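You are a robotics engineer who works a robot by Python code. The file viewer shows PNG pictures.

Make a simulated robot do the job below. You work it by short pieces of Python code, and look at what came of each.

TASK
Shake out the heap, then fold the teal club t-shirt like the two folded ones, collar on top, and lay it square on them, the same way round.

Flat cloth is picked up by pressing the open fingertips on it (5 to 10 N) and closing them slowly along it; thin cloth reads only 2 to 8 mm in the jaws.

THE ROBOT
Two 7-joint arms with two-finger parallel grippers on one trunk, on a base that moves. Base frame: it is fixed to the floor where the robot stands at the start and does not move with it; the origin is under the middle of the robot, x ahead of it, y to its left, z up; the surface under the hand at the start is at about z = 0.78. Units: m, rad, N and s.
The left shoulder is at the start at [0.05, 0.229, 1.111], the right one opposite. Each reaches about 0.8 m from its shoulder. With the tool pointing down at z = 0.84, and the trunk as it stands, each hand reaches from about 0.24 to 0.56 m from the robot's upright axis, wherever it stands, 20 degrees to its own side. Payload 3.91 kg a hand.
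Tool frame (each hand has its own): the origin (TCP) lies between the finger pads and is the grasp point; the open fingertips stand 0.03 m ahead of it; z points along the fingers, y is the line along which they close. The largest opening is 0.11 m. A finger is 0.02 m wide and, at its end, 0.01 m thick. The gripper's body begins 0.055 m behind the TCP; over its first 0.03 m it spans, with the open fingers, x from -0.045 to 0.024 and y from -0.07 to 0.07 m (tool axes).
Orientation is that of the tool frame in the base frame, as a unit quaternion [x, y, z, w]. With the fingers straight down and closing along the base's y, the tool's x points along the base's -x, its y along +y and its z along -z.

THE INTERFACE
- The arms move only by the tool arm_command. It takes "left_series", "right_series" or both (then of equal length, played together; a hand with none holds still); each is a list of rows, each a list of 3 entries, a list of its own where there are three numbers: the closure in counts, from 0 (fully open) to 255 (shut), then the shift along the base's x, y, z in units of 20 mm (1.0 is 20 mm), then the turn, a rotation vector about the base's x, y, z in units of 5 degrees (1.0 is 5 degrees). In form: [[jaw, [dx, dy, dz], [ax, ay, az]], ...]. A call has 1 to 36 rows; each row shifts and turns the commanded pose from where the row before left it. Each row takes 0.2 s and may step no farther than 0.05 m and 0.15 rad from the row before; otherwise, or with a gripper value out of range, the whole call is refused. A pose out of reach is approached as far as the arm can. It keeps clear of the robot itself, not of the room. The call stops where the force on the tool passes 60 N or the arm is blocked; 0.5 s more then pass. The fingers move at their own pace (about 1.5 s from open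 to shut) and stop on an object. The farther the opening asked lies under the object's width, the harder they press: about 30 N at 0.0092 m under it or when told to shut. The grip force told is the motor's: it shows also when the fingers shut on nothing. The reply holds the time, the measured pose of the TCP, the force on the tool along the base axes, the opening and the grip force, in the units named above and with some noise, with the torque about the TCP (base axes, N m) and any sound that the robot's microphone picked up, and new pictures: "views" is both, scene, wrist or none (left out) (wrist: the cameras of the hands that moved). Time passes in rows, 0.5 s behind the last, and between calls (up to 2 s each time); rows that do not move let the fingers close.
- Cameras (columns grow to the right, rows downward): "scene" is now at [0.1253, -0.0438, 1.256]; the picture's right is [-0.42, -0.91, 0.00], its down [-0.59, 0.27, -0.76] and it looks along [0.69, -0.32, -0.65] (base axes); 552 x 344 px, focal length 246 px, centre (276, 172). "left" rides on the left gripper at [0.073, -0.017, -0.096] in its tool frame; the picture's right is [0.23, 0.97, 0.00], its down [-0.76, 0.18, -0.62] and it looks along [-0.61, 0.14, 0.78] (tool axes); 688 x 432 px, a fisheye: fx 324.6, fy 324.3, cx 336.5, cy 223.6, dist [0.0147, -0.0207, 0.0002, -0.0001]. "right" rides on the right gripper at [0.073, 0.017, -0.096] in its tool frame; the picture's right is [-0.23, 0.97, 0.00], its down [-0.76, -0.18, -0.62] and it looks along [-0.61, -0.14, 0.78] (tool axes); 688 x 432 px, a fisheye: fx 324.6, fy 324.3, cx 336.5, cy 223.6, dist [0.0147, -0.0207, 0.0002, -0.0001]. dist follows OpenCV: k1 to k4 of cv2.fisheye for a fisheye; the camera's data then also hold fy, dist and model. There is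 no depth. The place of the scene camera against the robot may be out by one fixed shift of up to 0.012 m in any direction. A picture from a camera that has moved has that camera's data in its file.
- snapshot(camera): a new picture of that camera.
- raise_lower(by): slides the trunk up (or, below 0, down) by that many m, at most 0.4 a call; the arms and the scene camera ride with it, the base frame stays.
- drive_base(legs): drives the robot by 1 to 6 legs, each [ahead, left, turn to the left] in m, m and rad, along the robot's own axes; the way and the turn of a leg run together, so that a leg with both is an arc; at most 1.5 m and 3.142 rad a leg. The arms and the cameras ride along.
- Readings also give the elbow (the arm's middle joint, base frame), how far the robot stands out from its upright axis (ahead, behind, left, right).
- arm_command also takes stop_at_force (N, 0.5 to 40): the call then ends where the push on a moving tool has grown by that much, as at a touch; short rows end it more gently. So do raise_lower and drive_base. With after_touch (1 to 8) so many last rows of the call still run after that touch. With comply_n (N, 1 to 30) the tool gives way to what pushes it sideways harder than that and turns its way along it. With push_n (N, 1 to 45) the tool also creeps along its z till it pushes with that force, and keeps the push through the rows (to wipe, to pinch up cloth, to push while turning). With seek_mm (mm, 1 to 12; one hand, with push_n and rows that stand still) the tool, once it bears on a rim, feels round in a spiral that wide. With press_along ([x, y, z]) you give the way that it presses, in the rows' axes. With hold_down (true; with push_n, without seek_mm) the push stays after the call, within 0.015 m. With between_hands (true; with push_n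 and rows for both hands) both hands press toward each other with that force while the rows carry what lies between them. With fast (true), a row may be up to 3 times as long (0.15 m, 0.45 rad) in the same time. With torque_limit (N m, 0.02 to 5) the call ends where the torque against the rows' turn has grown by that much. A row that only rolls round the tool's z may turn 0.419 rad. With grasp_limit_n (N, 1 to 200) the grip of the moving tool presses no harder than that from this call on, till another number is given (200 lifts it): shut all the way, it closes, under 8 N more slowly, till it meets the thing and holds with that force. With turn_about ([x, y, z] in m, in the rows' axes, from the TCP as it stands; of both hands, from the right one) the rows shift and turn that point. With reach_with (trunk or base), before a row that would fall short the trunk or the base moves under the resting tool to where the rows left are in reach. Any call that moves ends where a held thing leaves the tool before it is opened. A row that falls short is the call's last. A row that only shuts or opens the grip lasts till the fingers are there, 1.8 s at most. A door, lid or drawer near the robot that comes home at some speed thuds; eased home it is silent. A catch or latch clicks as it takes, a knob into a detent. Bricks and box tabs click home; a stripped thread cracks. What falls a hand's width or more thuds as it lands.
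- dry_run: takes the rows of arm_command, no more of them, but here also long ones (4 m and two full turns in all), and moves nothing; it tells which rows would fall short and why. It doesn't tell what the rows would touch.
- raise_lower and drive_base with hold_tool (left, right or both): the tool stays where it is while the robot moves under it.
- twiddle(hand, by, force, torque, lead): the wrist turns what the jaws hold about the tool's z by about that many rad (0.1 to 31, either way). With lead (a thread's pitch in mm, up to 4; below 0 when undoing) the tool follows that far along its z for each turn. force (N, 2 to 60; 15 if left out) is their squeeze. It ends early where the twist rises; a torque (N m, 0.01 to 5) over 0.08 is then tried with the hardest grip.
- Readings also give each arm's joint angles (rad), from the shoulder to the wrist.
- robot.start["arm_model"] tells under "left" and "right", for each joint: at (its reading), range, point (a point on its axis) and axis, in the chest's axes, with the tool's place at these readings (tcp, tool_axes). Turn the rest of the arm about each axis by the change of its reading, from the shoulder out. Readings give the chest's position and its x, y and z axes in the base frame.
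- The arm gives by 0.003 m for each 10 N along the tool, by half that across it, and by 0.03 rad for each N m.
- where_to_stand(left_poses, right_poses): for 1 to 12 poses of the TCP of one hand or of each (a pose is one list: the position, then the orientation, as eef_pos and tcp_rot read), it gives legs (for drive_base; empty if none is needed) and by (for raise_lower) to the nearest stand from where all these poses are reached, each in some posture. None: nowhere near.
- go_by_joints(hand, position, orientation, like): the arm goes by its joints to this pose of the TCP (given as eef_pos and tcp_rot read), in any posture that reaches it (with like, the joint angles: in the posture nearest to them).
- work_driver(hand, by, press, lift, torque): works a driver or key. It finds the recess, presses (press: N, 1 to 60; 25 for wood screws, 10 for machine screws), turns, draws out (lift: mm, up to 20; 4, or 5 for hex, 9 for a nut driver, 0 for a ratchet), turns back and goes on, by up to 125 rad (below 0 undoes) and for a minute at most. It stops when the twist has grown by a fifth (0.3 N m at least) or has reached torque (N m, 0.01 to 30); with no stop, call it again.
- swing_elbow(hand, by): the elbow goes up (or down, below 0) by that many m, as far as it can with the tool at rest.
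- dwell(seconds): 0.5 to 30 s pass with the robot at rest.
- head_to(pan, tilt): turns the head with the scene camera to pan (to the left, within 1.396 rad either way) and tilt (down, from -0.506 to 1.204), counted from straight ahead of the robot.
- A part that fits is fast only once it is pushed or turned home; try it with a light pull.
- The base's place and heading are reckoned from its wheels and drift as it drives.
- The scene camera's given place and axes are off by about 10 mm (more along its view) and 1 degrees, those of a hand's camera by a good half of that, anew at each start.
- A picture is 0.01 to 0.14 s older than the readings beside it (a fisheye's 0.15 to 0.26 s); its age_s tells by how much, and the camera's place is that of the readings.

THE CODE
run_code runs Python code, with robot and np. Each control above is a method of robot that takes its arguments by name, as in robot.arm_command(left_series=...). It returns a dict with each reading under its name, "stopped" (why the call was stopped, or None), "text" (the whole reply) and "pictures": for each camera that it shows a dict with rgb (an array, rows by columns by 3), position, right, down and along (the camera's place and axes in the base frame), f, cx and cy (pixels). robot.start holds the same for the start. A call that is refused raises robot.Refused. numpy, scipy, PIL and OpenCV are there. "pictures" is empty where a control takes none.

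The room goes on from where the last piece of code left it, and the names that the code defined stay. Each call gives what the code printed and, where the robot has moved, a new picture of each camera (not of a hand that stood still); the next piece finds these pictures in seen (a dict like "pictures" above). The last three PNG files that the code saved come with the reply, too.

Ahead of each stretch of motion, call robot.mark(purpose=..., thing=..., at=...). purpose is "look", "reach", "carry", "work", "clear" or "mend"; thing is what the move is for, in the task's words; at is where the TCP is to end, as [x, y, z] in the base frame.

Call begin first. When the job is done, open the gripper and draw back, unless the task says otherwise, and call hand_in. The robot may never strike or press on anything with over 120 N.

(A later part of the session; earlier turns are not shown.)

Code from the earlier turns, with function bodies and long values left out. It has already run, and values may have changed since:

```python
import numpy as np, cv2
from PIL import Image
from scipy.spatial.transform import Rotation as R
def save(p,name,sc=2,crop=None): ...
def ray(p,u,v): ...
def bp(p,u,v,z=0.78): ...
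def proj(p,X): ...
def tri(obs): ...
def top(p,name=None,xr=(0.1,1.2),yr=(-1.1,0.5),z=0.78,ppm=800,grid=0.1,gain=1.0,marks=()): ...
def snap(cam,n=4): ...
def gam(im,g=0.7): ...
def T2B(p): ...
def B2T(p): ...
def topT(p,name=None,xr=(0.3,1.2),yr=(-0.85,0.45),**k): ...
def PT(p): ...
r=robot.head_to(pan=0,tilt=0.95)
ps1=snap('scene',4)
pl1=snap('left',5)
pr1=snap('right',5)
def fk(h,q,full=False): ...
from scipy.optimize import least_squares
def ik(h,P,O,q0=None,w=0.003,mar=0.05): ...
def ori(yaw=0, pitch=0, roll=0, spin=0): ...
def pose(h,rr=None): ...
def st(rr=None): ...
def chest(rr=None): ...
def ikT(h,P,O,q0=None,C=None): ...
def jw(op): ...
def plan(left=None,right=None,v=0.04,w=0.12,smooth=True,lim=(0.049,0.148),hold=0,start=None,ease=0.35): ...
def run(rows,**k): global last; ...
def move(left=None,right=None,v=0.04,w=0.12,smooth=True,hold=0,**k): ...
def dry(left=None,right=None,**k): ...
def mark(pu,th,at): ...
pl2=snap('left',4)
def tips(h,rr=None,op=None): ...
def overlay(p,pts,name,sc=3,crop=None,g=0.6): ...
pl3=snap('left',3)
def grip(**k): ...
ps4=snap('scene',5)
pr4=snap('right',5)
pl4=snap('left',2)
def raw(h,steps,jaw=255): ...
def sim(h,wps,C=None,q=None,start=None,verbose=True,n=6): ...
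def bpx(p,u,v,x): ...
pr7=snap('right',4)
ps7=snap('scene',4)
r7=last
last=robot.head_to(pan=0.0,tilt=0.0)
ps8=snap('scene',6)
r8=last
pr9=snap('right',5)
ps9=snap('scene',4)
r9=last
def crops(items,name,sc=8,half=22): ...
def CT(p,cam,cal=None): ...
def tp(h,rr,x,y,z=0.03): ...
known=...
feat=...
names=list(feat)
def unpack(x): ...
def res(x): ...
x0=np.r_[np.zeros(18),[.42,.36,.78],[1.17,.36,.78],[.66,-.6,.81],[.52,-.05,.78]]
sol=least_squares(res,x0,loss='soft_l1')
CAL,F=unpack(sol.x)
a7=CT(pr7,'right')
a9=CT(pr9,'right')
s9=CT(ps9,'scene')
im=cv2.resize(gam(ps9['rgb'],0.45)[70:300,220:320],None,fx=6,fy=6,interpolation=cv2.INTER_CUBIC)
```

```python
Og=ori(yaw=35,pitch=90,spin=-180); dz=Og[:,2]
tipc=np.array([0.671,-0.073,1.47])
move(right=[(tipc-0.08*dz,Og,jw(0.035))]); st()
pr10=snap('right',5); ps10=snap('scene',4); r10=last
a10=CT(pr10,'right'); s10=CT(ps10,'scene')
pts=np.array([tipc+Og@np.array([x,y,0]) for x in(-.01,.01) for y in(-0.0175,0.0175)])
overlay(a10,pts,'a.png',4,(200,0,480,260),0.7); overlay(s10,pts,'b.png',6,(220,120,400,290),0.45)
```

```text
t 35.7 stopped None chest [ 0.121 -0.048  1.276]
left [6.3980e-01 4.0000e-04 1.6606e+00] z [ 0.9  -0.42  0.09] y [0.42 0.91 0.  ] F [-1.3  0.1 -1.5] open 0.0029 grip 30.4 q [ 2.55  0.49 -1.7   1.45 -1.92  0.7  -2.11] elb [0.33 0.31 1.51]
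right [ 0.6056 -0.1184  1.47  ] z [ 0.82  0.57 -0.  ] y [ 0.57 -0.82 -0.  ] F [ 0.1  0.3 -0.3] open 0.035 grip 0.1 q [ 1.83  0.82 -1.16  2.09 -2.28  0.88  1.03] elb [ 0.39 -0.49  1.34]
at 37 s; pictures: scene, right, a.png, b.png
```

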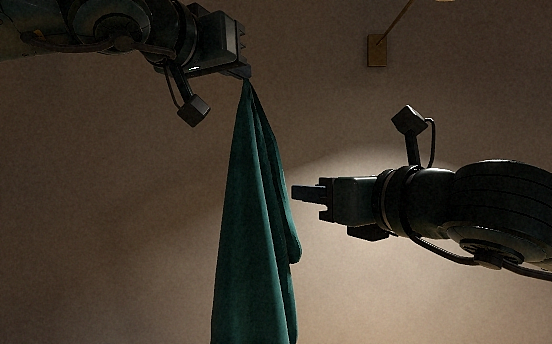

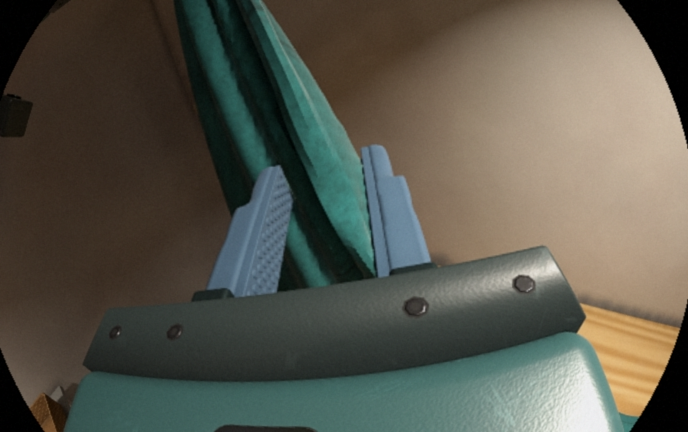

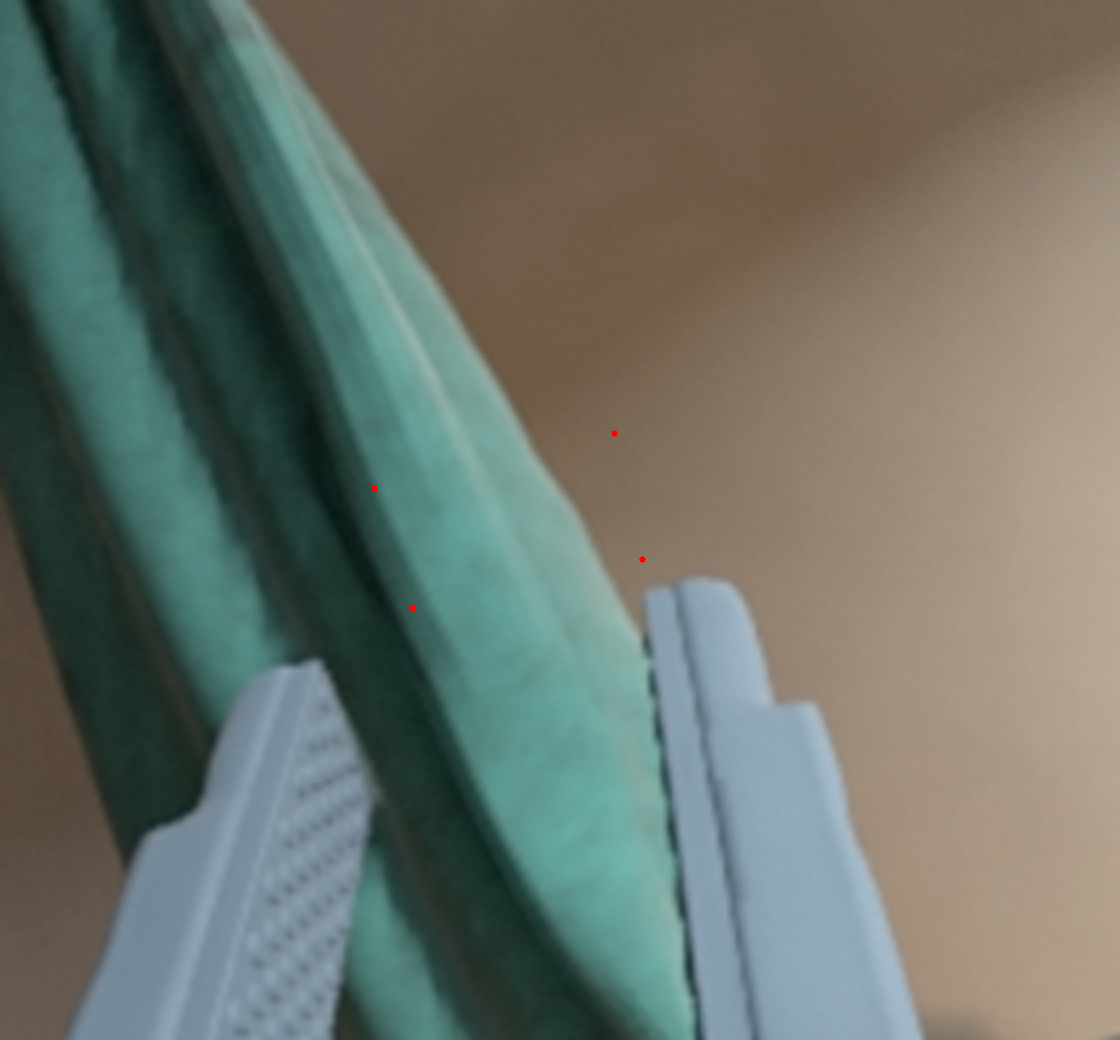

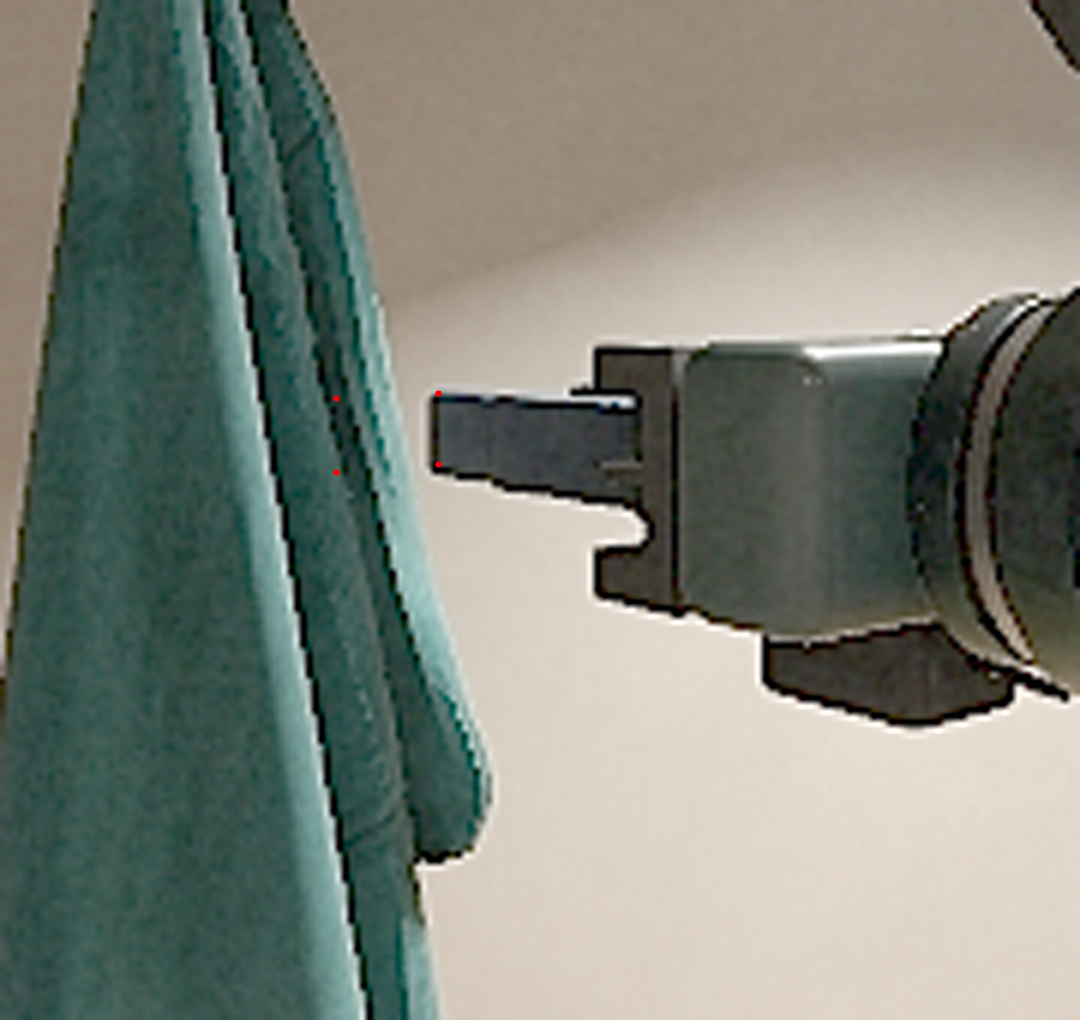

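```python
lat=np.array([-dz[1],dz[0],0])
tipc2=tipc+0.007*lat+0.008*dz
move(right=[(tipc2-0.07*dz,Og),(tipc2-0.03*dz,Og)],v=0.02); st()
pr11=snap('right',4); ps11=snap('scene',3)
save(gam(pr11['rgb'],0.7),'a.png',4,(200,0,480,300)); save(gam(ps11['rgb'],0.45),'b.png',6,(220,120,400,290))
```

```text
t 37.8 stopped None chest [ 0.121 -0.048  1.276]
left [ 0.6399 -0.      1.6604] z [ 0.9  -0.42  0.09] y [0.42 0.91 0.  ] F [-1.1 -0.2 -1.3] open 0.0029 grip 30.0 q [ 2.55  0.49 -1.7   1.45 -1.92  0.7  -2.11] elb [0.33 0.31 1.51]
right [ 0.6497 -0.0793  1.4688] z [0.82 0.58 0.01] y [ 0.58 -0.82  0.  ] F [ 0.1  0.4 -0.3] open 0.035 grip 0.0 q [ 1.79  0.66 -1.19  1.91 -2.37  0.84  1.  ] elb [ 0.42 -0.45  1.34]
at 39 s; pictures: scene, right, a.png, b.png
```

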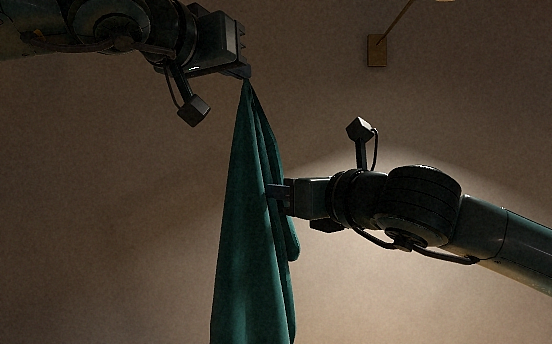

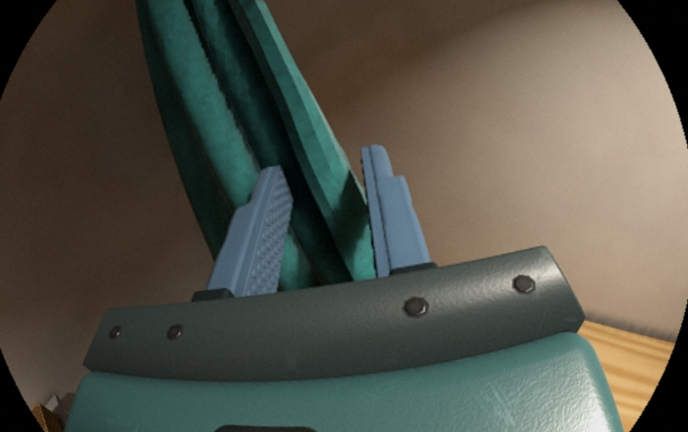

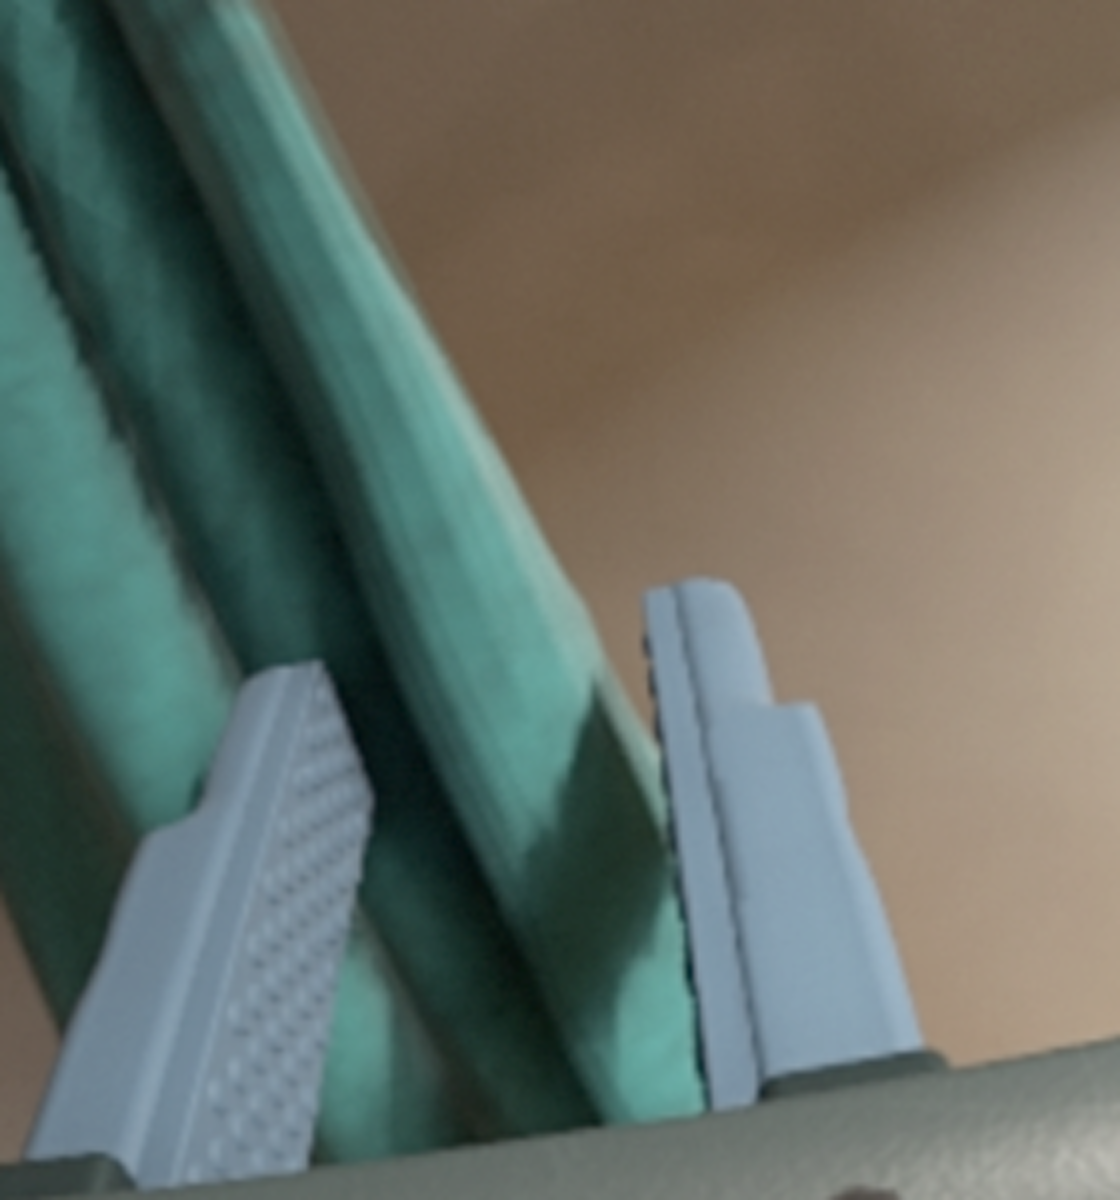

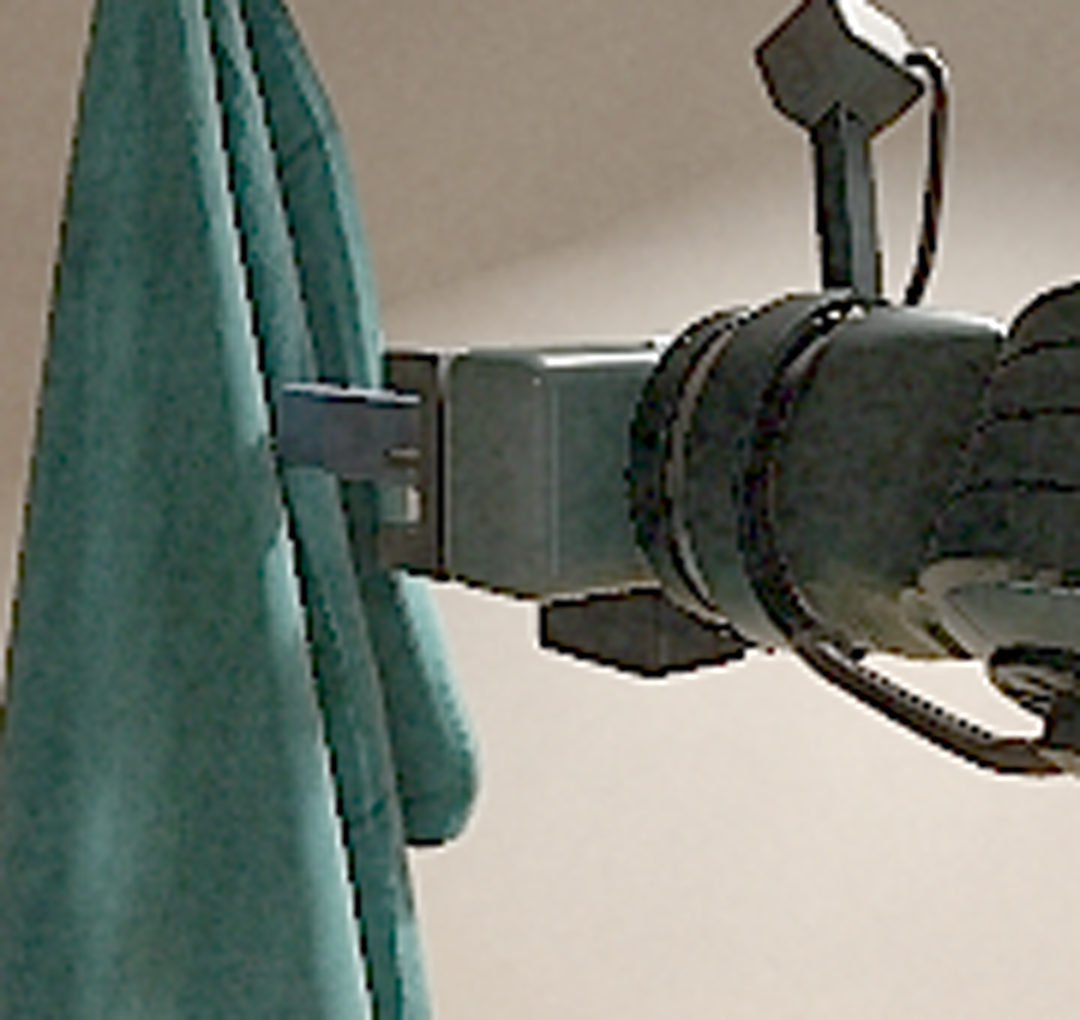

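```python
a11=CT(pr11,'right'); s11=CT(ps11,'scene'); P,O=pose('right')
for u,v in((292,150),(300,172),(310,195),(305,150),(315,172)):
    d=ray(a11,u,v)
    for t in(0.11,0.12,0.13,0.14,0.15,0.16):
        X=a11['position']+t*d; print((u,v),t,((X-P)@O).round(3),((proj(s11,X)-[220,120]+.5)*6).round(0))
```

```text
(292, 150) 0.11 [ 0.026 -0.003  0.002] [401. 343.]
(292, 150) 0.12 [ 0.022 -0.006  0.01 ] [374. 357.]
(292, 150) 0.13 [ 0.019 -0.008  0.019] [348. 370.]
(292, 150) 0.14 [ 0.015 -0.01   0.028] [322. 384.]
(292, 150) 0.15 [ 0.011 -0.012  0.037] [298. 397.]
(292, 150) 0.16 [ 0.007 -0.015  0.046] [274. 409.]
(300, 172) 0.11 [ 0.019 -0.002 -0.002] [412. 370.]
(300, 172) 0.12 [ 0.015 -0.004  0.007] [385. 387.]
(300, 172) 0.13 [ 0.01  -0.007  0.016] [360. 402.]
(300, 172) 0.14 [ 0.006 -0.009  0.024] [335. 418.]
(300, 172) 0.15 [ 0.001 -0.011  0.033] [311. 433.]
(300, 172) 0.16 [-0.004 -0.013  0.042] [287. 447.]
(310, 195) 0.11 [ 0.012 -0.001 -0.005] [426. 399.]
(310, 195) 0.12 [ 0.007 -0.003  0.003] [401. 418.]
(310, 195) 0.13 [ 0.001 -0.005  0.011] [376. 436.]
(310, 195) 0.14 [-0.004 -0.007  0.019] [352. 453.]
(310, 195) 0.15 [-0.009 -0.009  0.028] [328. 470.]
(310, 195) 0.16 [-0.014 -0.011  0.036] [305. 487.]
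(305, 150) 0.11 [0.025 0.001 0.002] [413. 347.]
(305, 150) 0.12 [ 0.021 -0.001  0.011] [387. 361.]
(305, 150) 0.13 [ 0.017 -0.003  0.02 ] [362. 375.]
(305, 150) 0.14 [ 0.013 -0.005  0.029] [337. 389.]
(305, 150) 0.15 [ 0.009 -0.007  0.038] [313. 402.]
(305, 150) 0.16 [ 0.005 -0.009  0.047] [290. 415.]
(315, 172) 0.11 [ 0.018  0.003 -0.001] [426. 375.]
(315, 172) 0.12 [0.013 0.001 0.007] [401. 392.]
(315, 172) 0.13 [ 0.008 -0.001  0.016] [376. 408.]
(315, 172) 0.14 [ 0.004 -0.003  0.025] [352. 423.]
(315, 172) 0.15 [-0.001 -0.004  0.033] [329. 438.]
(315, 172) 0.16 [-0.006 -0.006  0.042] [307. 453.]
at 39 s; pictures: none, as the robot has not moved
```

```python
move(right=[(P-0.007*lat+0.012*dz,Og)],v=0.01); st()
pr12=snap('right',3); ps12=snap('scene',3)
save(gam(pr12['rgb'],0.7),'a.png',4,(200,0,480,300)); save(gam(ps12['rgb'],0.45),'b.png',6,(220,120,400,290))
```

```text
t 40.6 stopped None chest [ 0.122 -0.048  1.276]
left [0.64   0.     1.6603] z [ 0.9  -0.42  0.09] y [0.42 0.91 0.  ] F [-1.  -0.2 -1.6] open 0.0029 grip 29.3 q [ 2.55  0.49 -1.7   1.45 -1.92  0.7  -2.11] elb [0.33 0.31 1.51]
right [ 0.6629 -0.0784  1.4691] z [ 0.82  0.57 -0.01] y [ 0.57 -0.82  0.  ] F [ 0.4  0.4 -0.1] open 0.035 grip 0.1 q [ 1.8   0.64 -1.2   1.86 -2.36  0.83  0.97] elb [ 0.42 -0.45  1.34]
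at 42 s; pictures: scene, right, a.png, b.png
```

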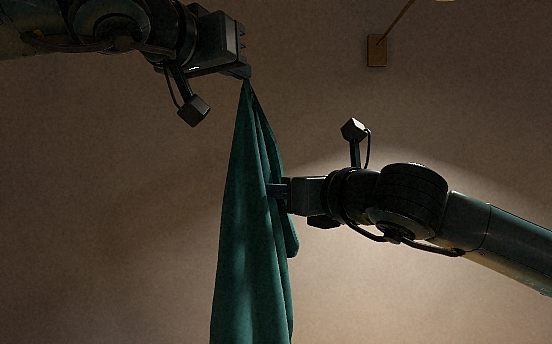

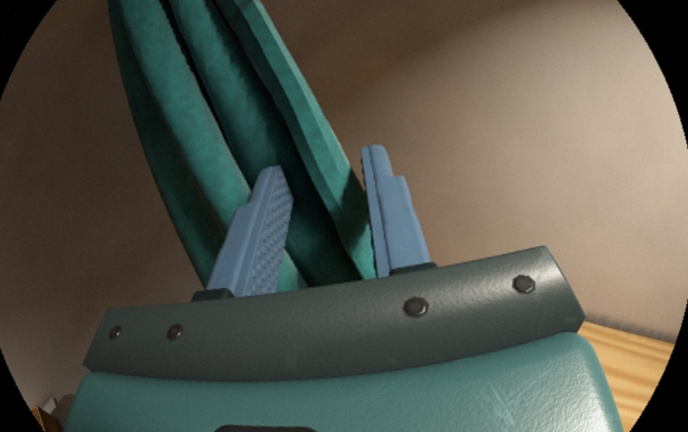

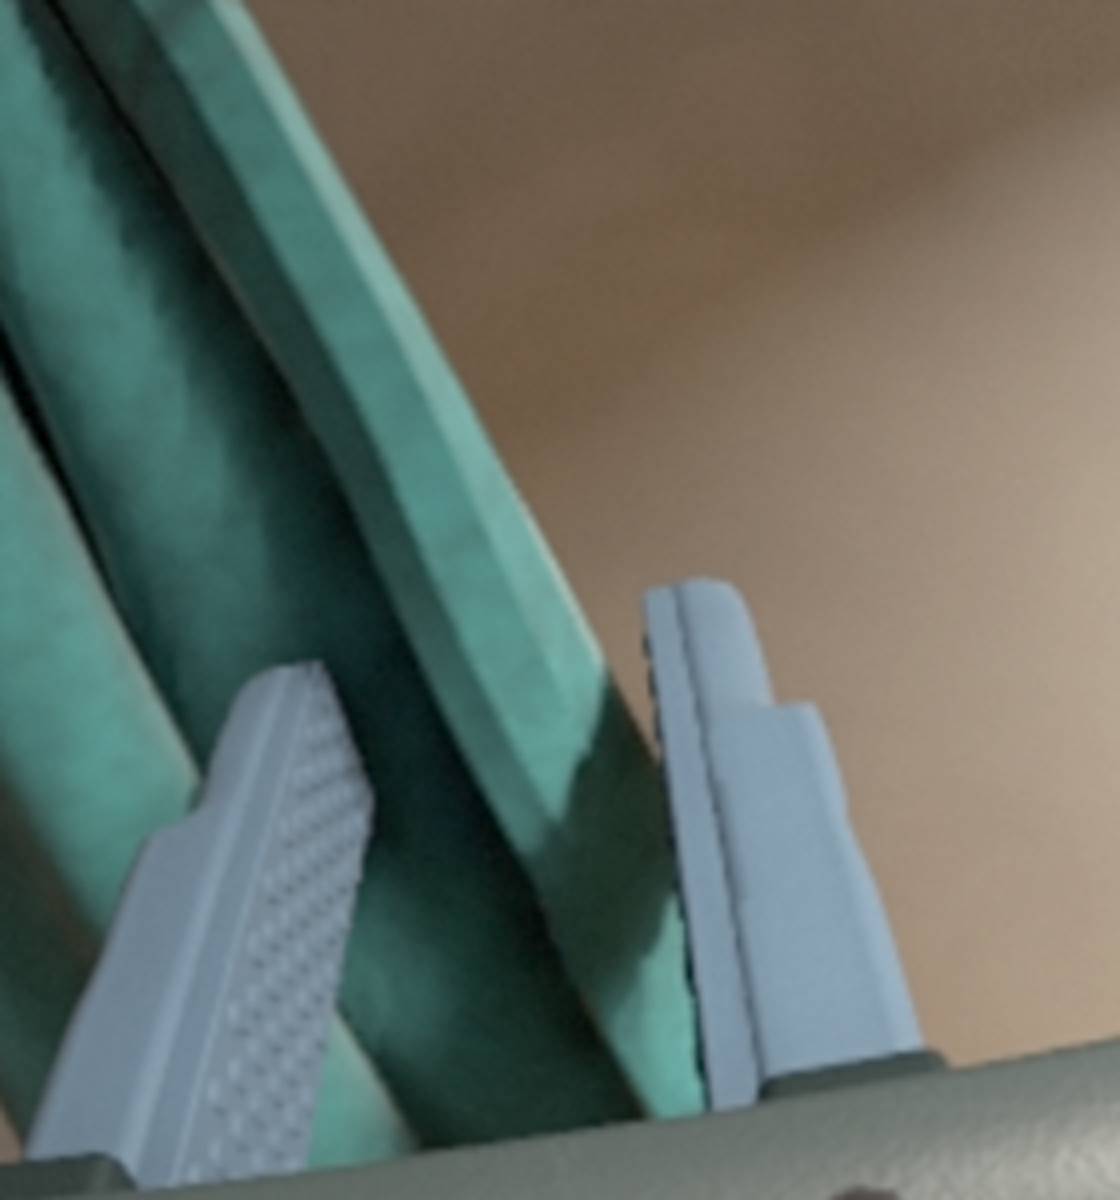

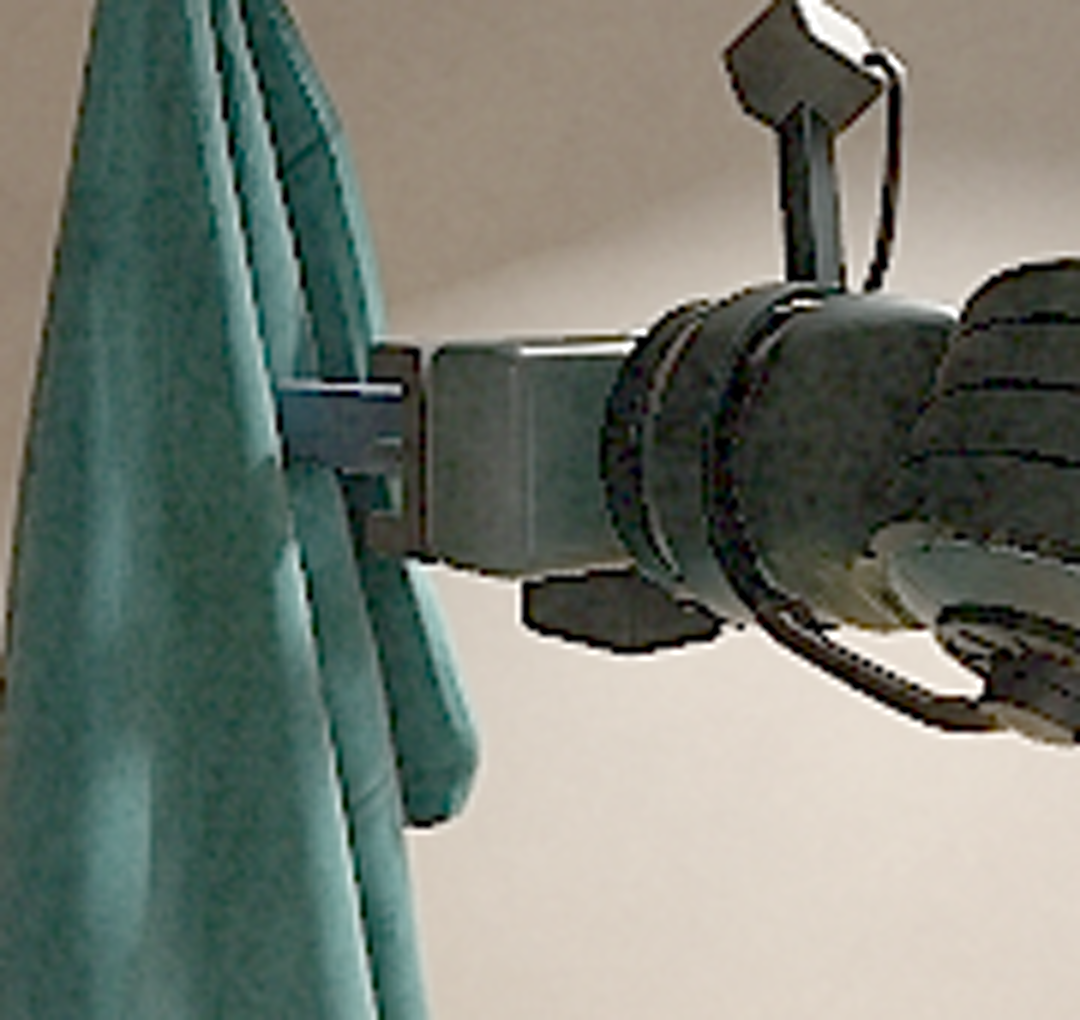

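```python
grip(right=255); st()
P,O=pose('right')
mark('work','shake out the heap',[0.66,-0.17,1.55])
move(right=[([0.655,-0.155,1.52],Og)],v=0.03); st()
pr13=snap('right',3); ps13=snap('scene',4)
save(gam(pr13['rgb'],0.7),'a.png',2); save(gam(ps13['rgb'],0.45),'b.png',4,(170,40,430,344))
```

```text
t 42.6 stopped None chest [ 0.121 -0.048  1.276]
left [6.3990e-01 2.0000e-04 1.6604e+00] z [ 0.9  -0.42  0.09] y [0.42 0.91 0.  ] F [-1.3 -0.  -1.7] open 0.0029 grip 29.9 q [ 2.55  0.49 -1.7   1.45 -1.92  0.7  -2.11] elb [0.33 0.31 1.51]
right [ 0.663  -0.0782  1.4691] z [ 0.82  0.57 -0.01] y [ 0.57 -0.82  0.  ] F [0.5 0.3 0. ] open 0.0024 grip 29.8 q [ 1.8   0.64 -1.2   1.86 -2.36  0.83  0.97] elb [ 0.42 -0.45  1.34]
t 44.0 stopped None chest [ 0.121 -0.048  1.276]
left [6.3990e-01 3.0000e-04 1.6603e+00] z [ 0.9  -0.42  0.09] y [0.42 0.91 0.  ] F [-1.1 -0.2 -1.4] open 0.0029 grip 30.2 q [ 2.55  0.49 -1.7   1.45 -1.92  0.7  -2.11] elb [0.33 0.31 1.51]
right [ 0.6556 -0.1559  1.5205] z [ 0.82  0.57 -0.  ] y [ 0.57 -0.82 -0.  ] F [ 0.3  0.6 -0.2] open 0.0024 grip 29.3 q [ 1.9   0.81 -1.16  1.8  -2.01  0.76  0.71] elb [ 0.38 -0.49  1.36]
at 45 s; pictures: scene, right, a.png, b.png
```

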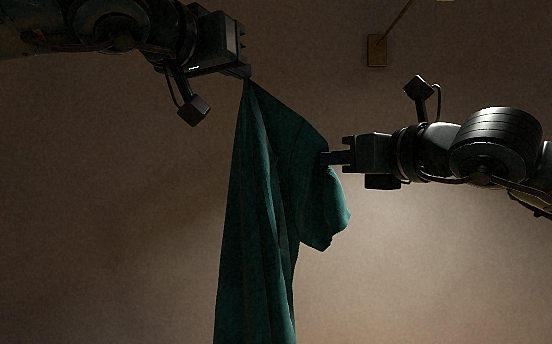

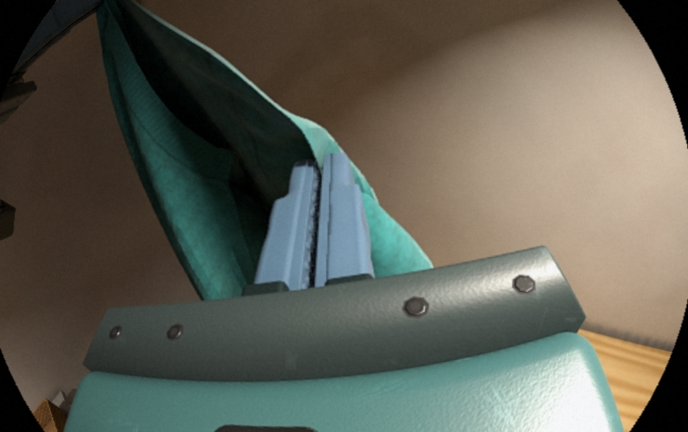

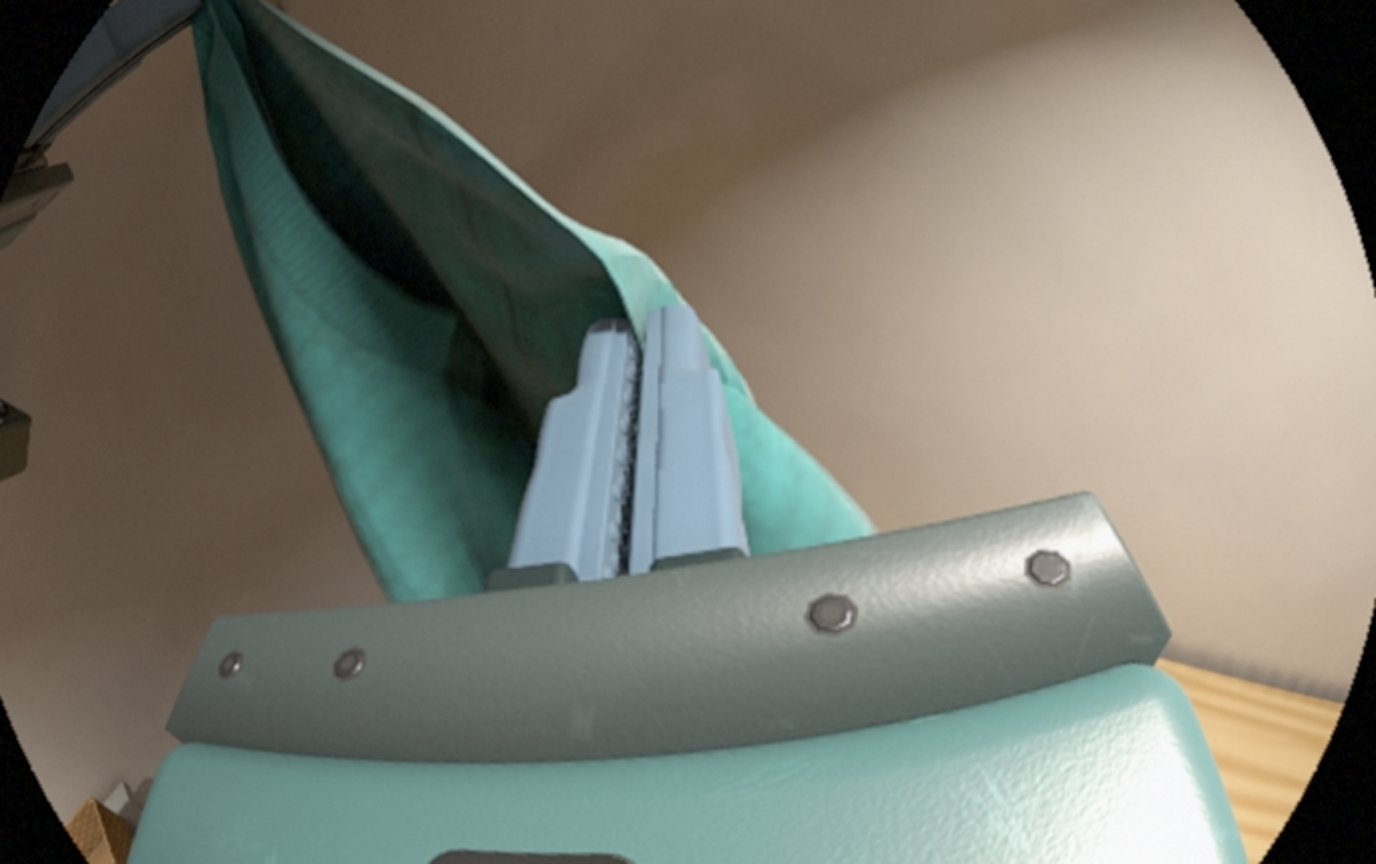

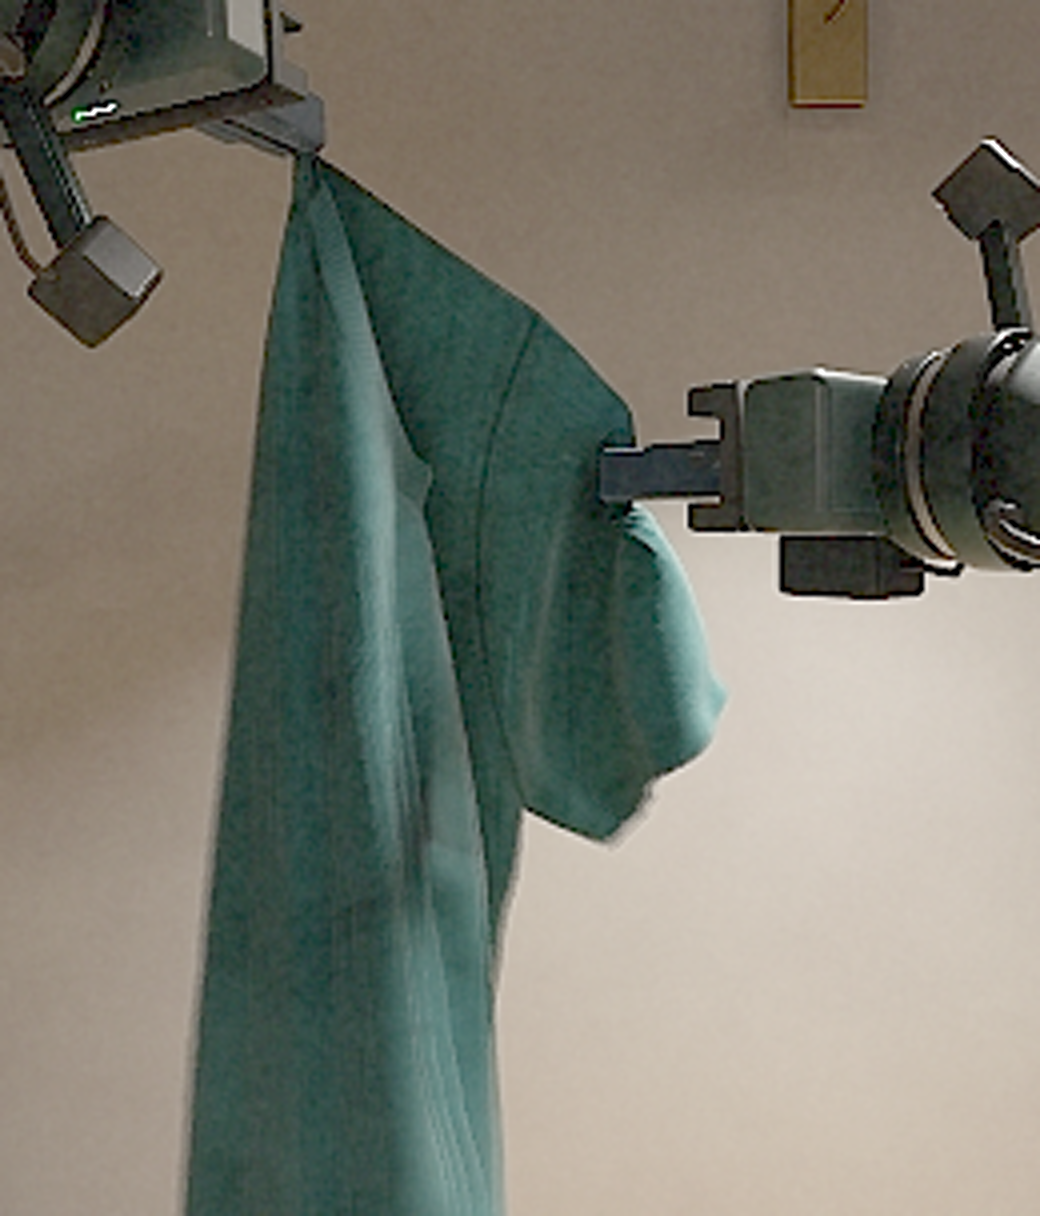

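```python
OL=pose('left')[1]
L1=[([0.645,0.03,1.60],OL),([0.64,0.01,1.54],OL)]
R1=[([0.65,-0.16,1.60],ori(yaw=30,pitch=92,spin=-180)),([0.645,-0.11,1.67],ori(yaw=25,pitch=97,spin=-180))]
q=sim('left',L1); sim('right',R1)
L2=[([0.58,0.10,1.50],ori(yaw=-35,pitch=92,spin=40)),([0.56,0.18,1.38],ori(yaw=-50,pitch=90,spin=110)),([0.56,0.18,1.27],ori(yaw=-58,pitch=90,spin=180))]
sim('left',L2,q=q,start=(np.array(L1[-1][0]),OL))
mark('work','shake out the heap',[0.645,-0.11,1.67])
move(left=L1,right=R1,v=0.03); st()
ps14=snap('scene',3); save(gam(ps14['rgb'],0.45),'b.png',4,(170,20,430,344))
```

```text
left [0.64 0.03 1.6 ] [ 2.48  0.65 -1.73  1.68 -2.13  0.67 -1.95] err 0.0 0.0
left [0.64 0.01 1.54] [ 2.38  0.67 -1.72  1.86 -2.39  0.76 -1.72] err 0.0 0.0
right [ 0.65 -0.16  1.6 ] [ 2.06  0.7  -1.14  1.64 -1.99  0.89  0.69] err 0.0 0.0
right [ 0.64 -0.11  1.67] [ 2.19  0.48 -1.16  1.44 -2.15  0.96  0.81] err 0.0 0.0
left [0.58 0.1  1.5 ] [ 2.32  1.11 -1.61  2.11 -2.    0.57 -1.48] err 0.0 0.0
left [0.56 0.18 1.38] [ 2.    1.52 -1.63  2.17 -0.74  0.35 -1.8 ] err 0.0 0.0
left [0.56 0.18 1.27] [ 1.78  1.54 -1.8   2.13  0.04  0.43 -1.63] err 0.0 0.0
t 47.1 stopped None chest [ 0.121 -0.048  1.277]
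left [0.6392 0.0101 1.5411] z [ 0.9  -0.42  0.1 ] y [ 0.43  0.91 -0.  ] F [-1.3 -1.6  1.3] open 0.0029 grip 29.6 q [ 2.38  0.67 -1.72  1.86 -2.4   0.76 -1.71] elb [0.35 0.36 1.46]
right [ 0.644  -0.1089  1.6694] z [0.9  0.42 0.12] y [ 0.42 -0.91  0.  ] F [ 0.3  1.3 -3. ] open 0.0022 grip 30.3 q [ 2.19  0.48 -1.16  1.44 -2.16  0.97  0.81] elb [ 0.4  -0.4   1.45]
at 48 s; pictures: scene, right, left, b.png
```

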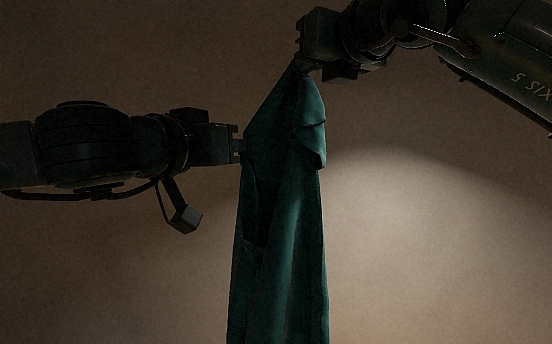

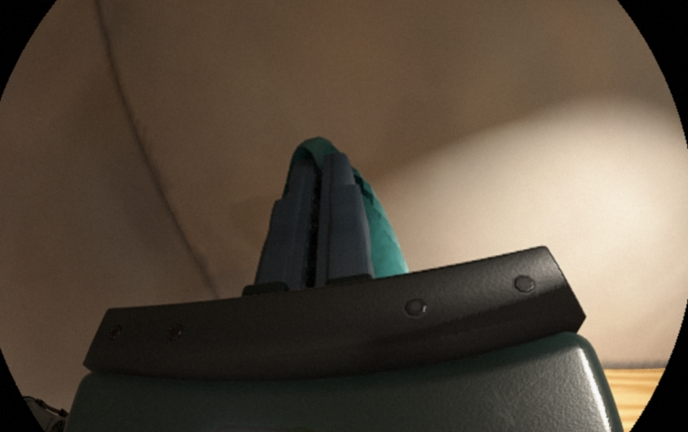

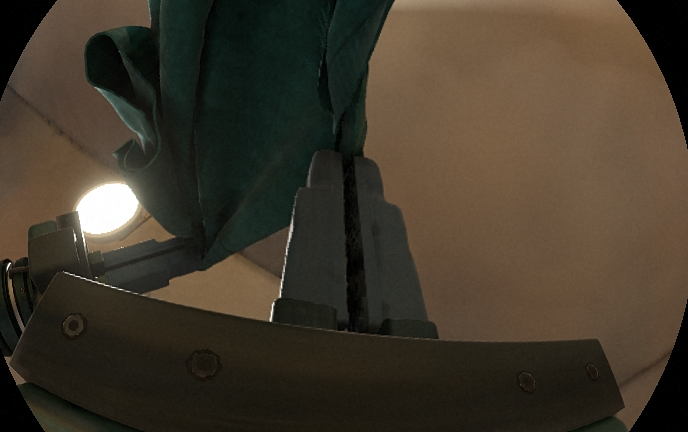

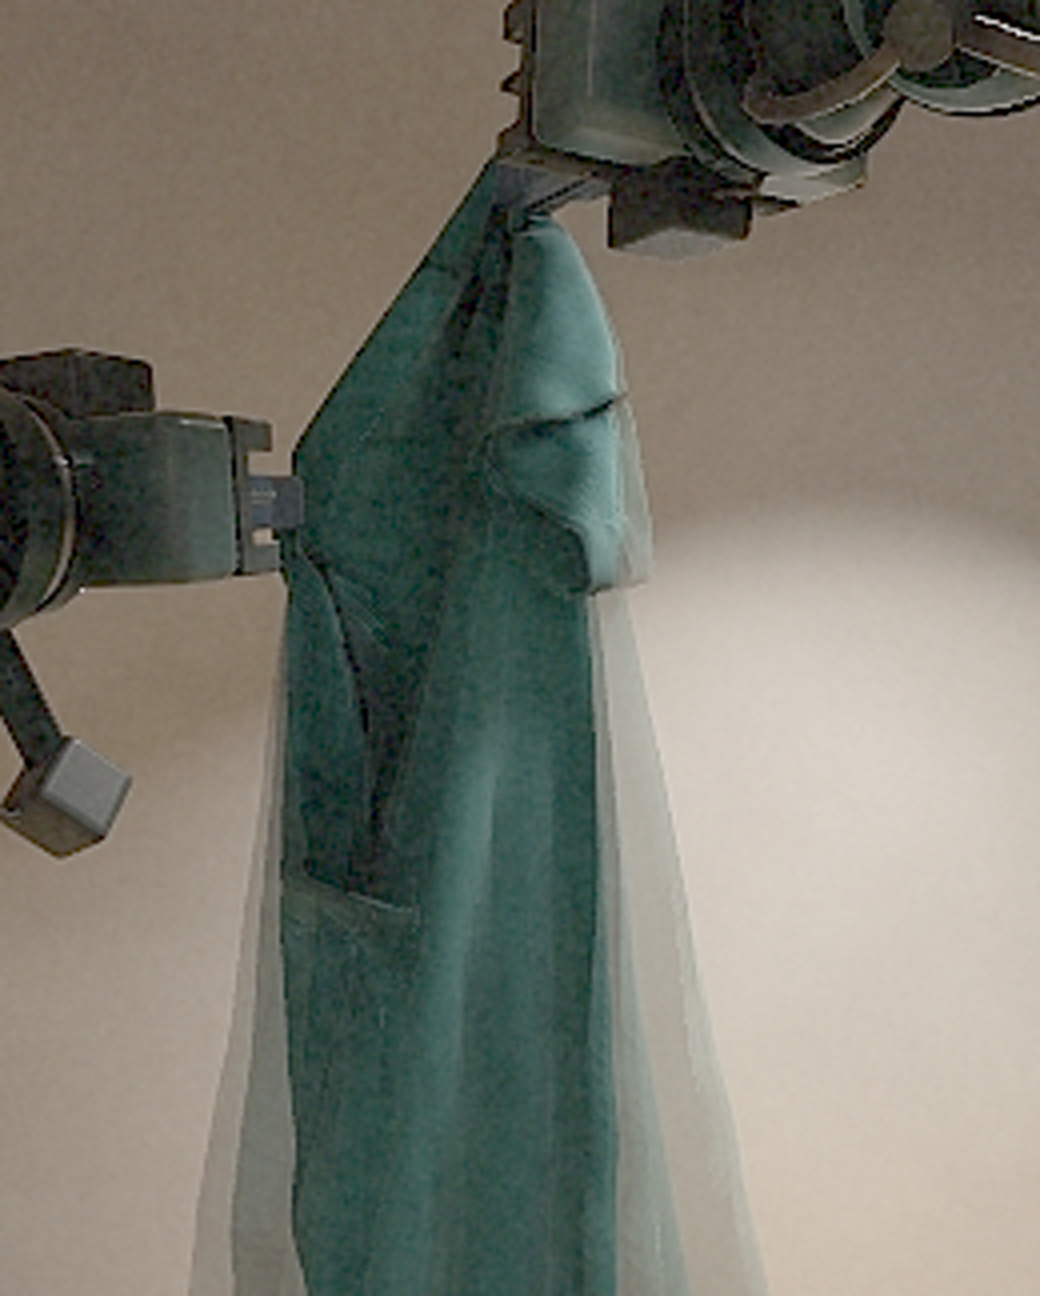

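```python
mark('reach',"the t-shirt's other sleeve",[0.65,-0.02,1.18])
run({'left_series':[[jw(0.04),[0,0,0],[0,0,0]]]})
L2=[([0.59,0.08,1.51],ori(yaw=-32,pitch=93,spin=15)),([0.56,0.15,1.39],ori(yaw=-48,pitch=90,spin=100)),([0.55,0.14,1.27],ori(yaw=-58,pitch=90,spin=180))]
move(left=L2,w=0.14); st()
last=robot.head_to(pan=0.0,tilt=0.4)
```

```text
t 54.5 stopped None chest [ 0.121 -0.048  1.276]
left [0.5498 0.1399 1.2699] z [ 0.53 -0.85  0.  ] y [-0.85 -0.53  0.  ] F [-1.2 -0.1  0.2] open 0.0398 grip 0.1 q [ 1.62  1.49 -1.65  2.23  0.08  0.27 -1.66] elb [0.21 0.49 1.28]
right [ 0.6446 -0.1091  1.6697] z [0.9  0.42 0.12] y [ 0.42 -0.91  0.  ] F [ 0.6  0.6 -1. ] open 0.0022 grip 29.8 q [ 2.2   0.48 -1.18  1.44 -2.15  0.96  0.82] elb [ 0.4  -0.4   1.45]
at 56 s; pictures: scene, left
```

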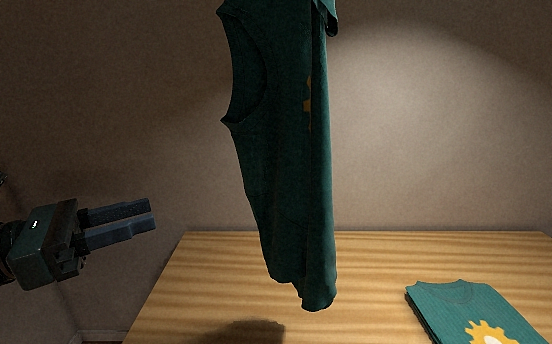

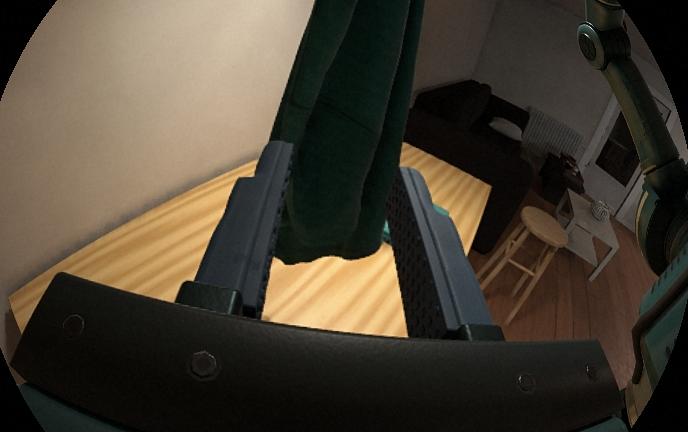

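```python
ps15=snap('scene',5); pl15=snap('left',5); ps15=snap('scene',5)
save(gam(ps15['rgb'],0.45),'a.png',5,(190,80,370,330)); save(gam(pl15['rgb'],0.45),'b.png',4,(230,0,460,290))
```

```text
at 56 s; pictures: a.png, b.png
```

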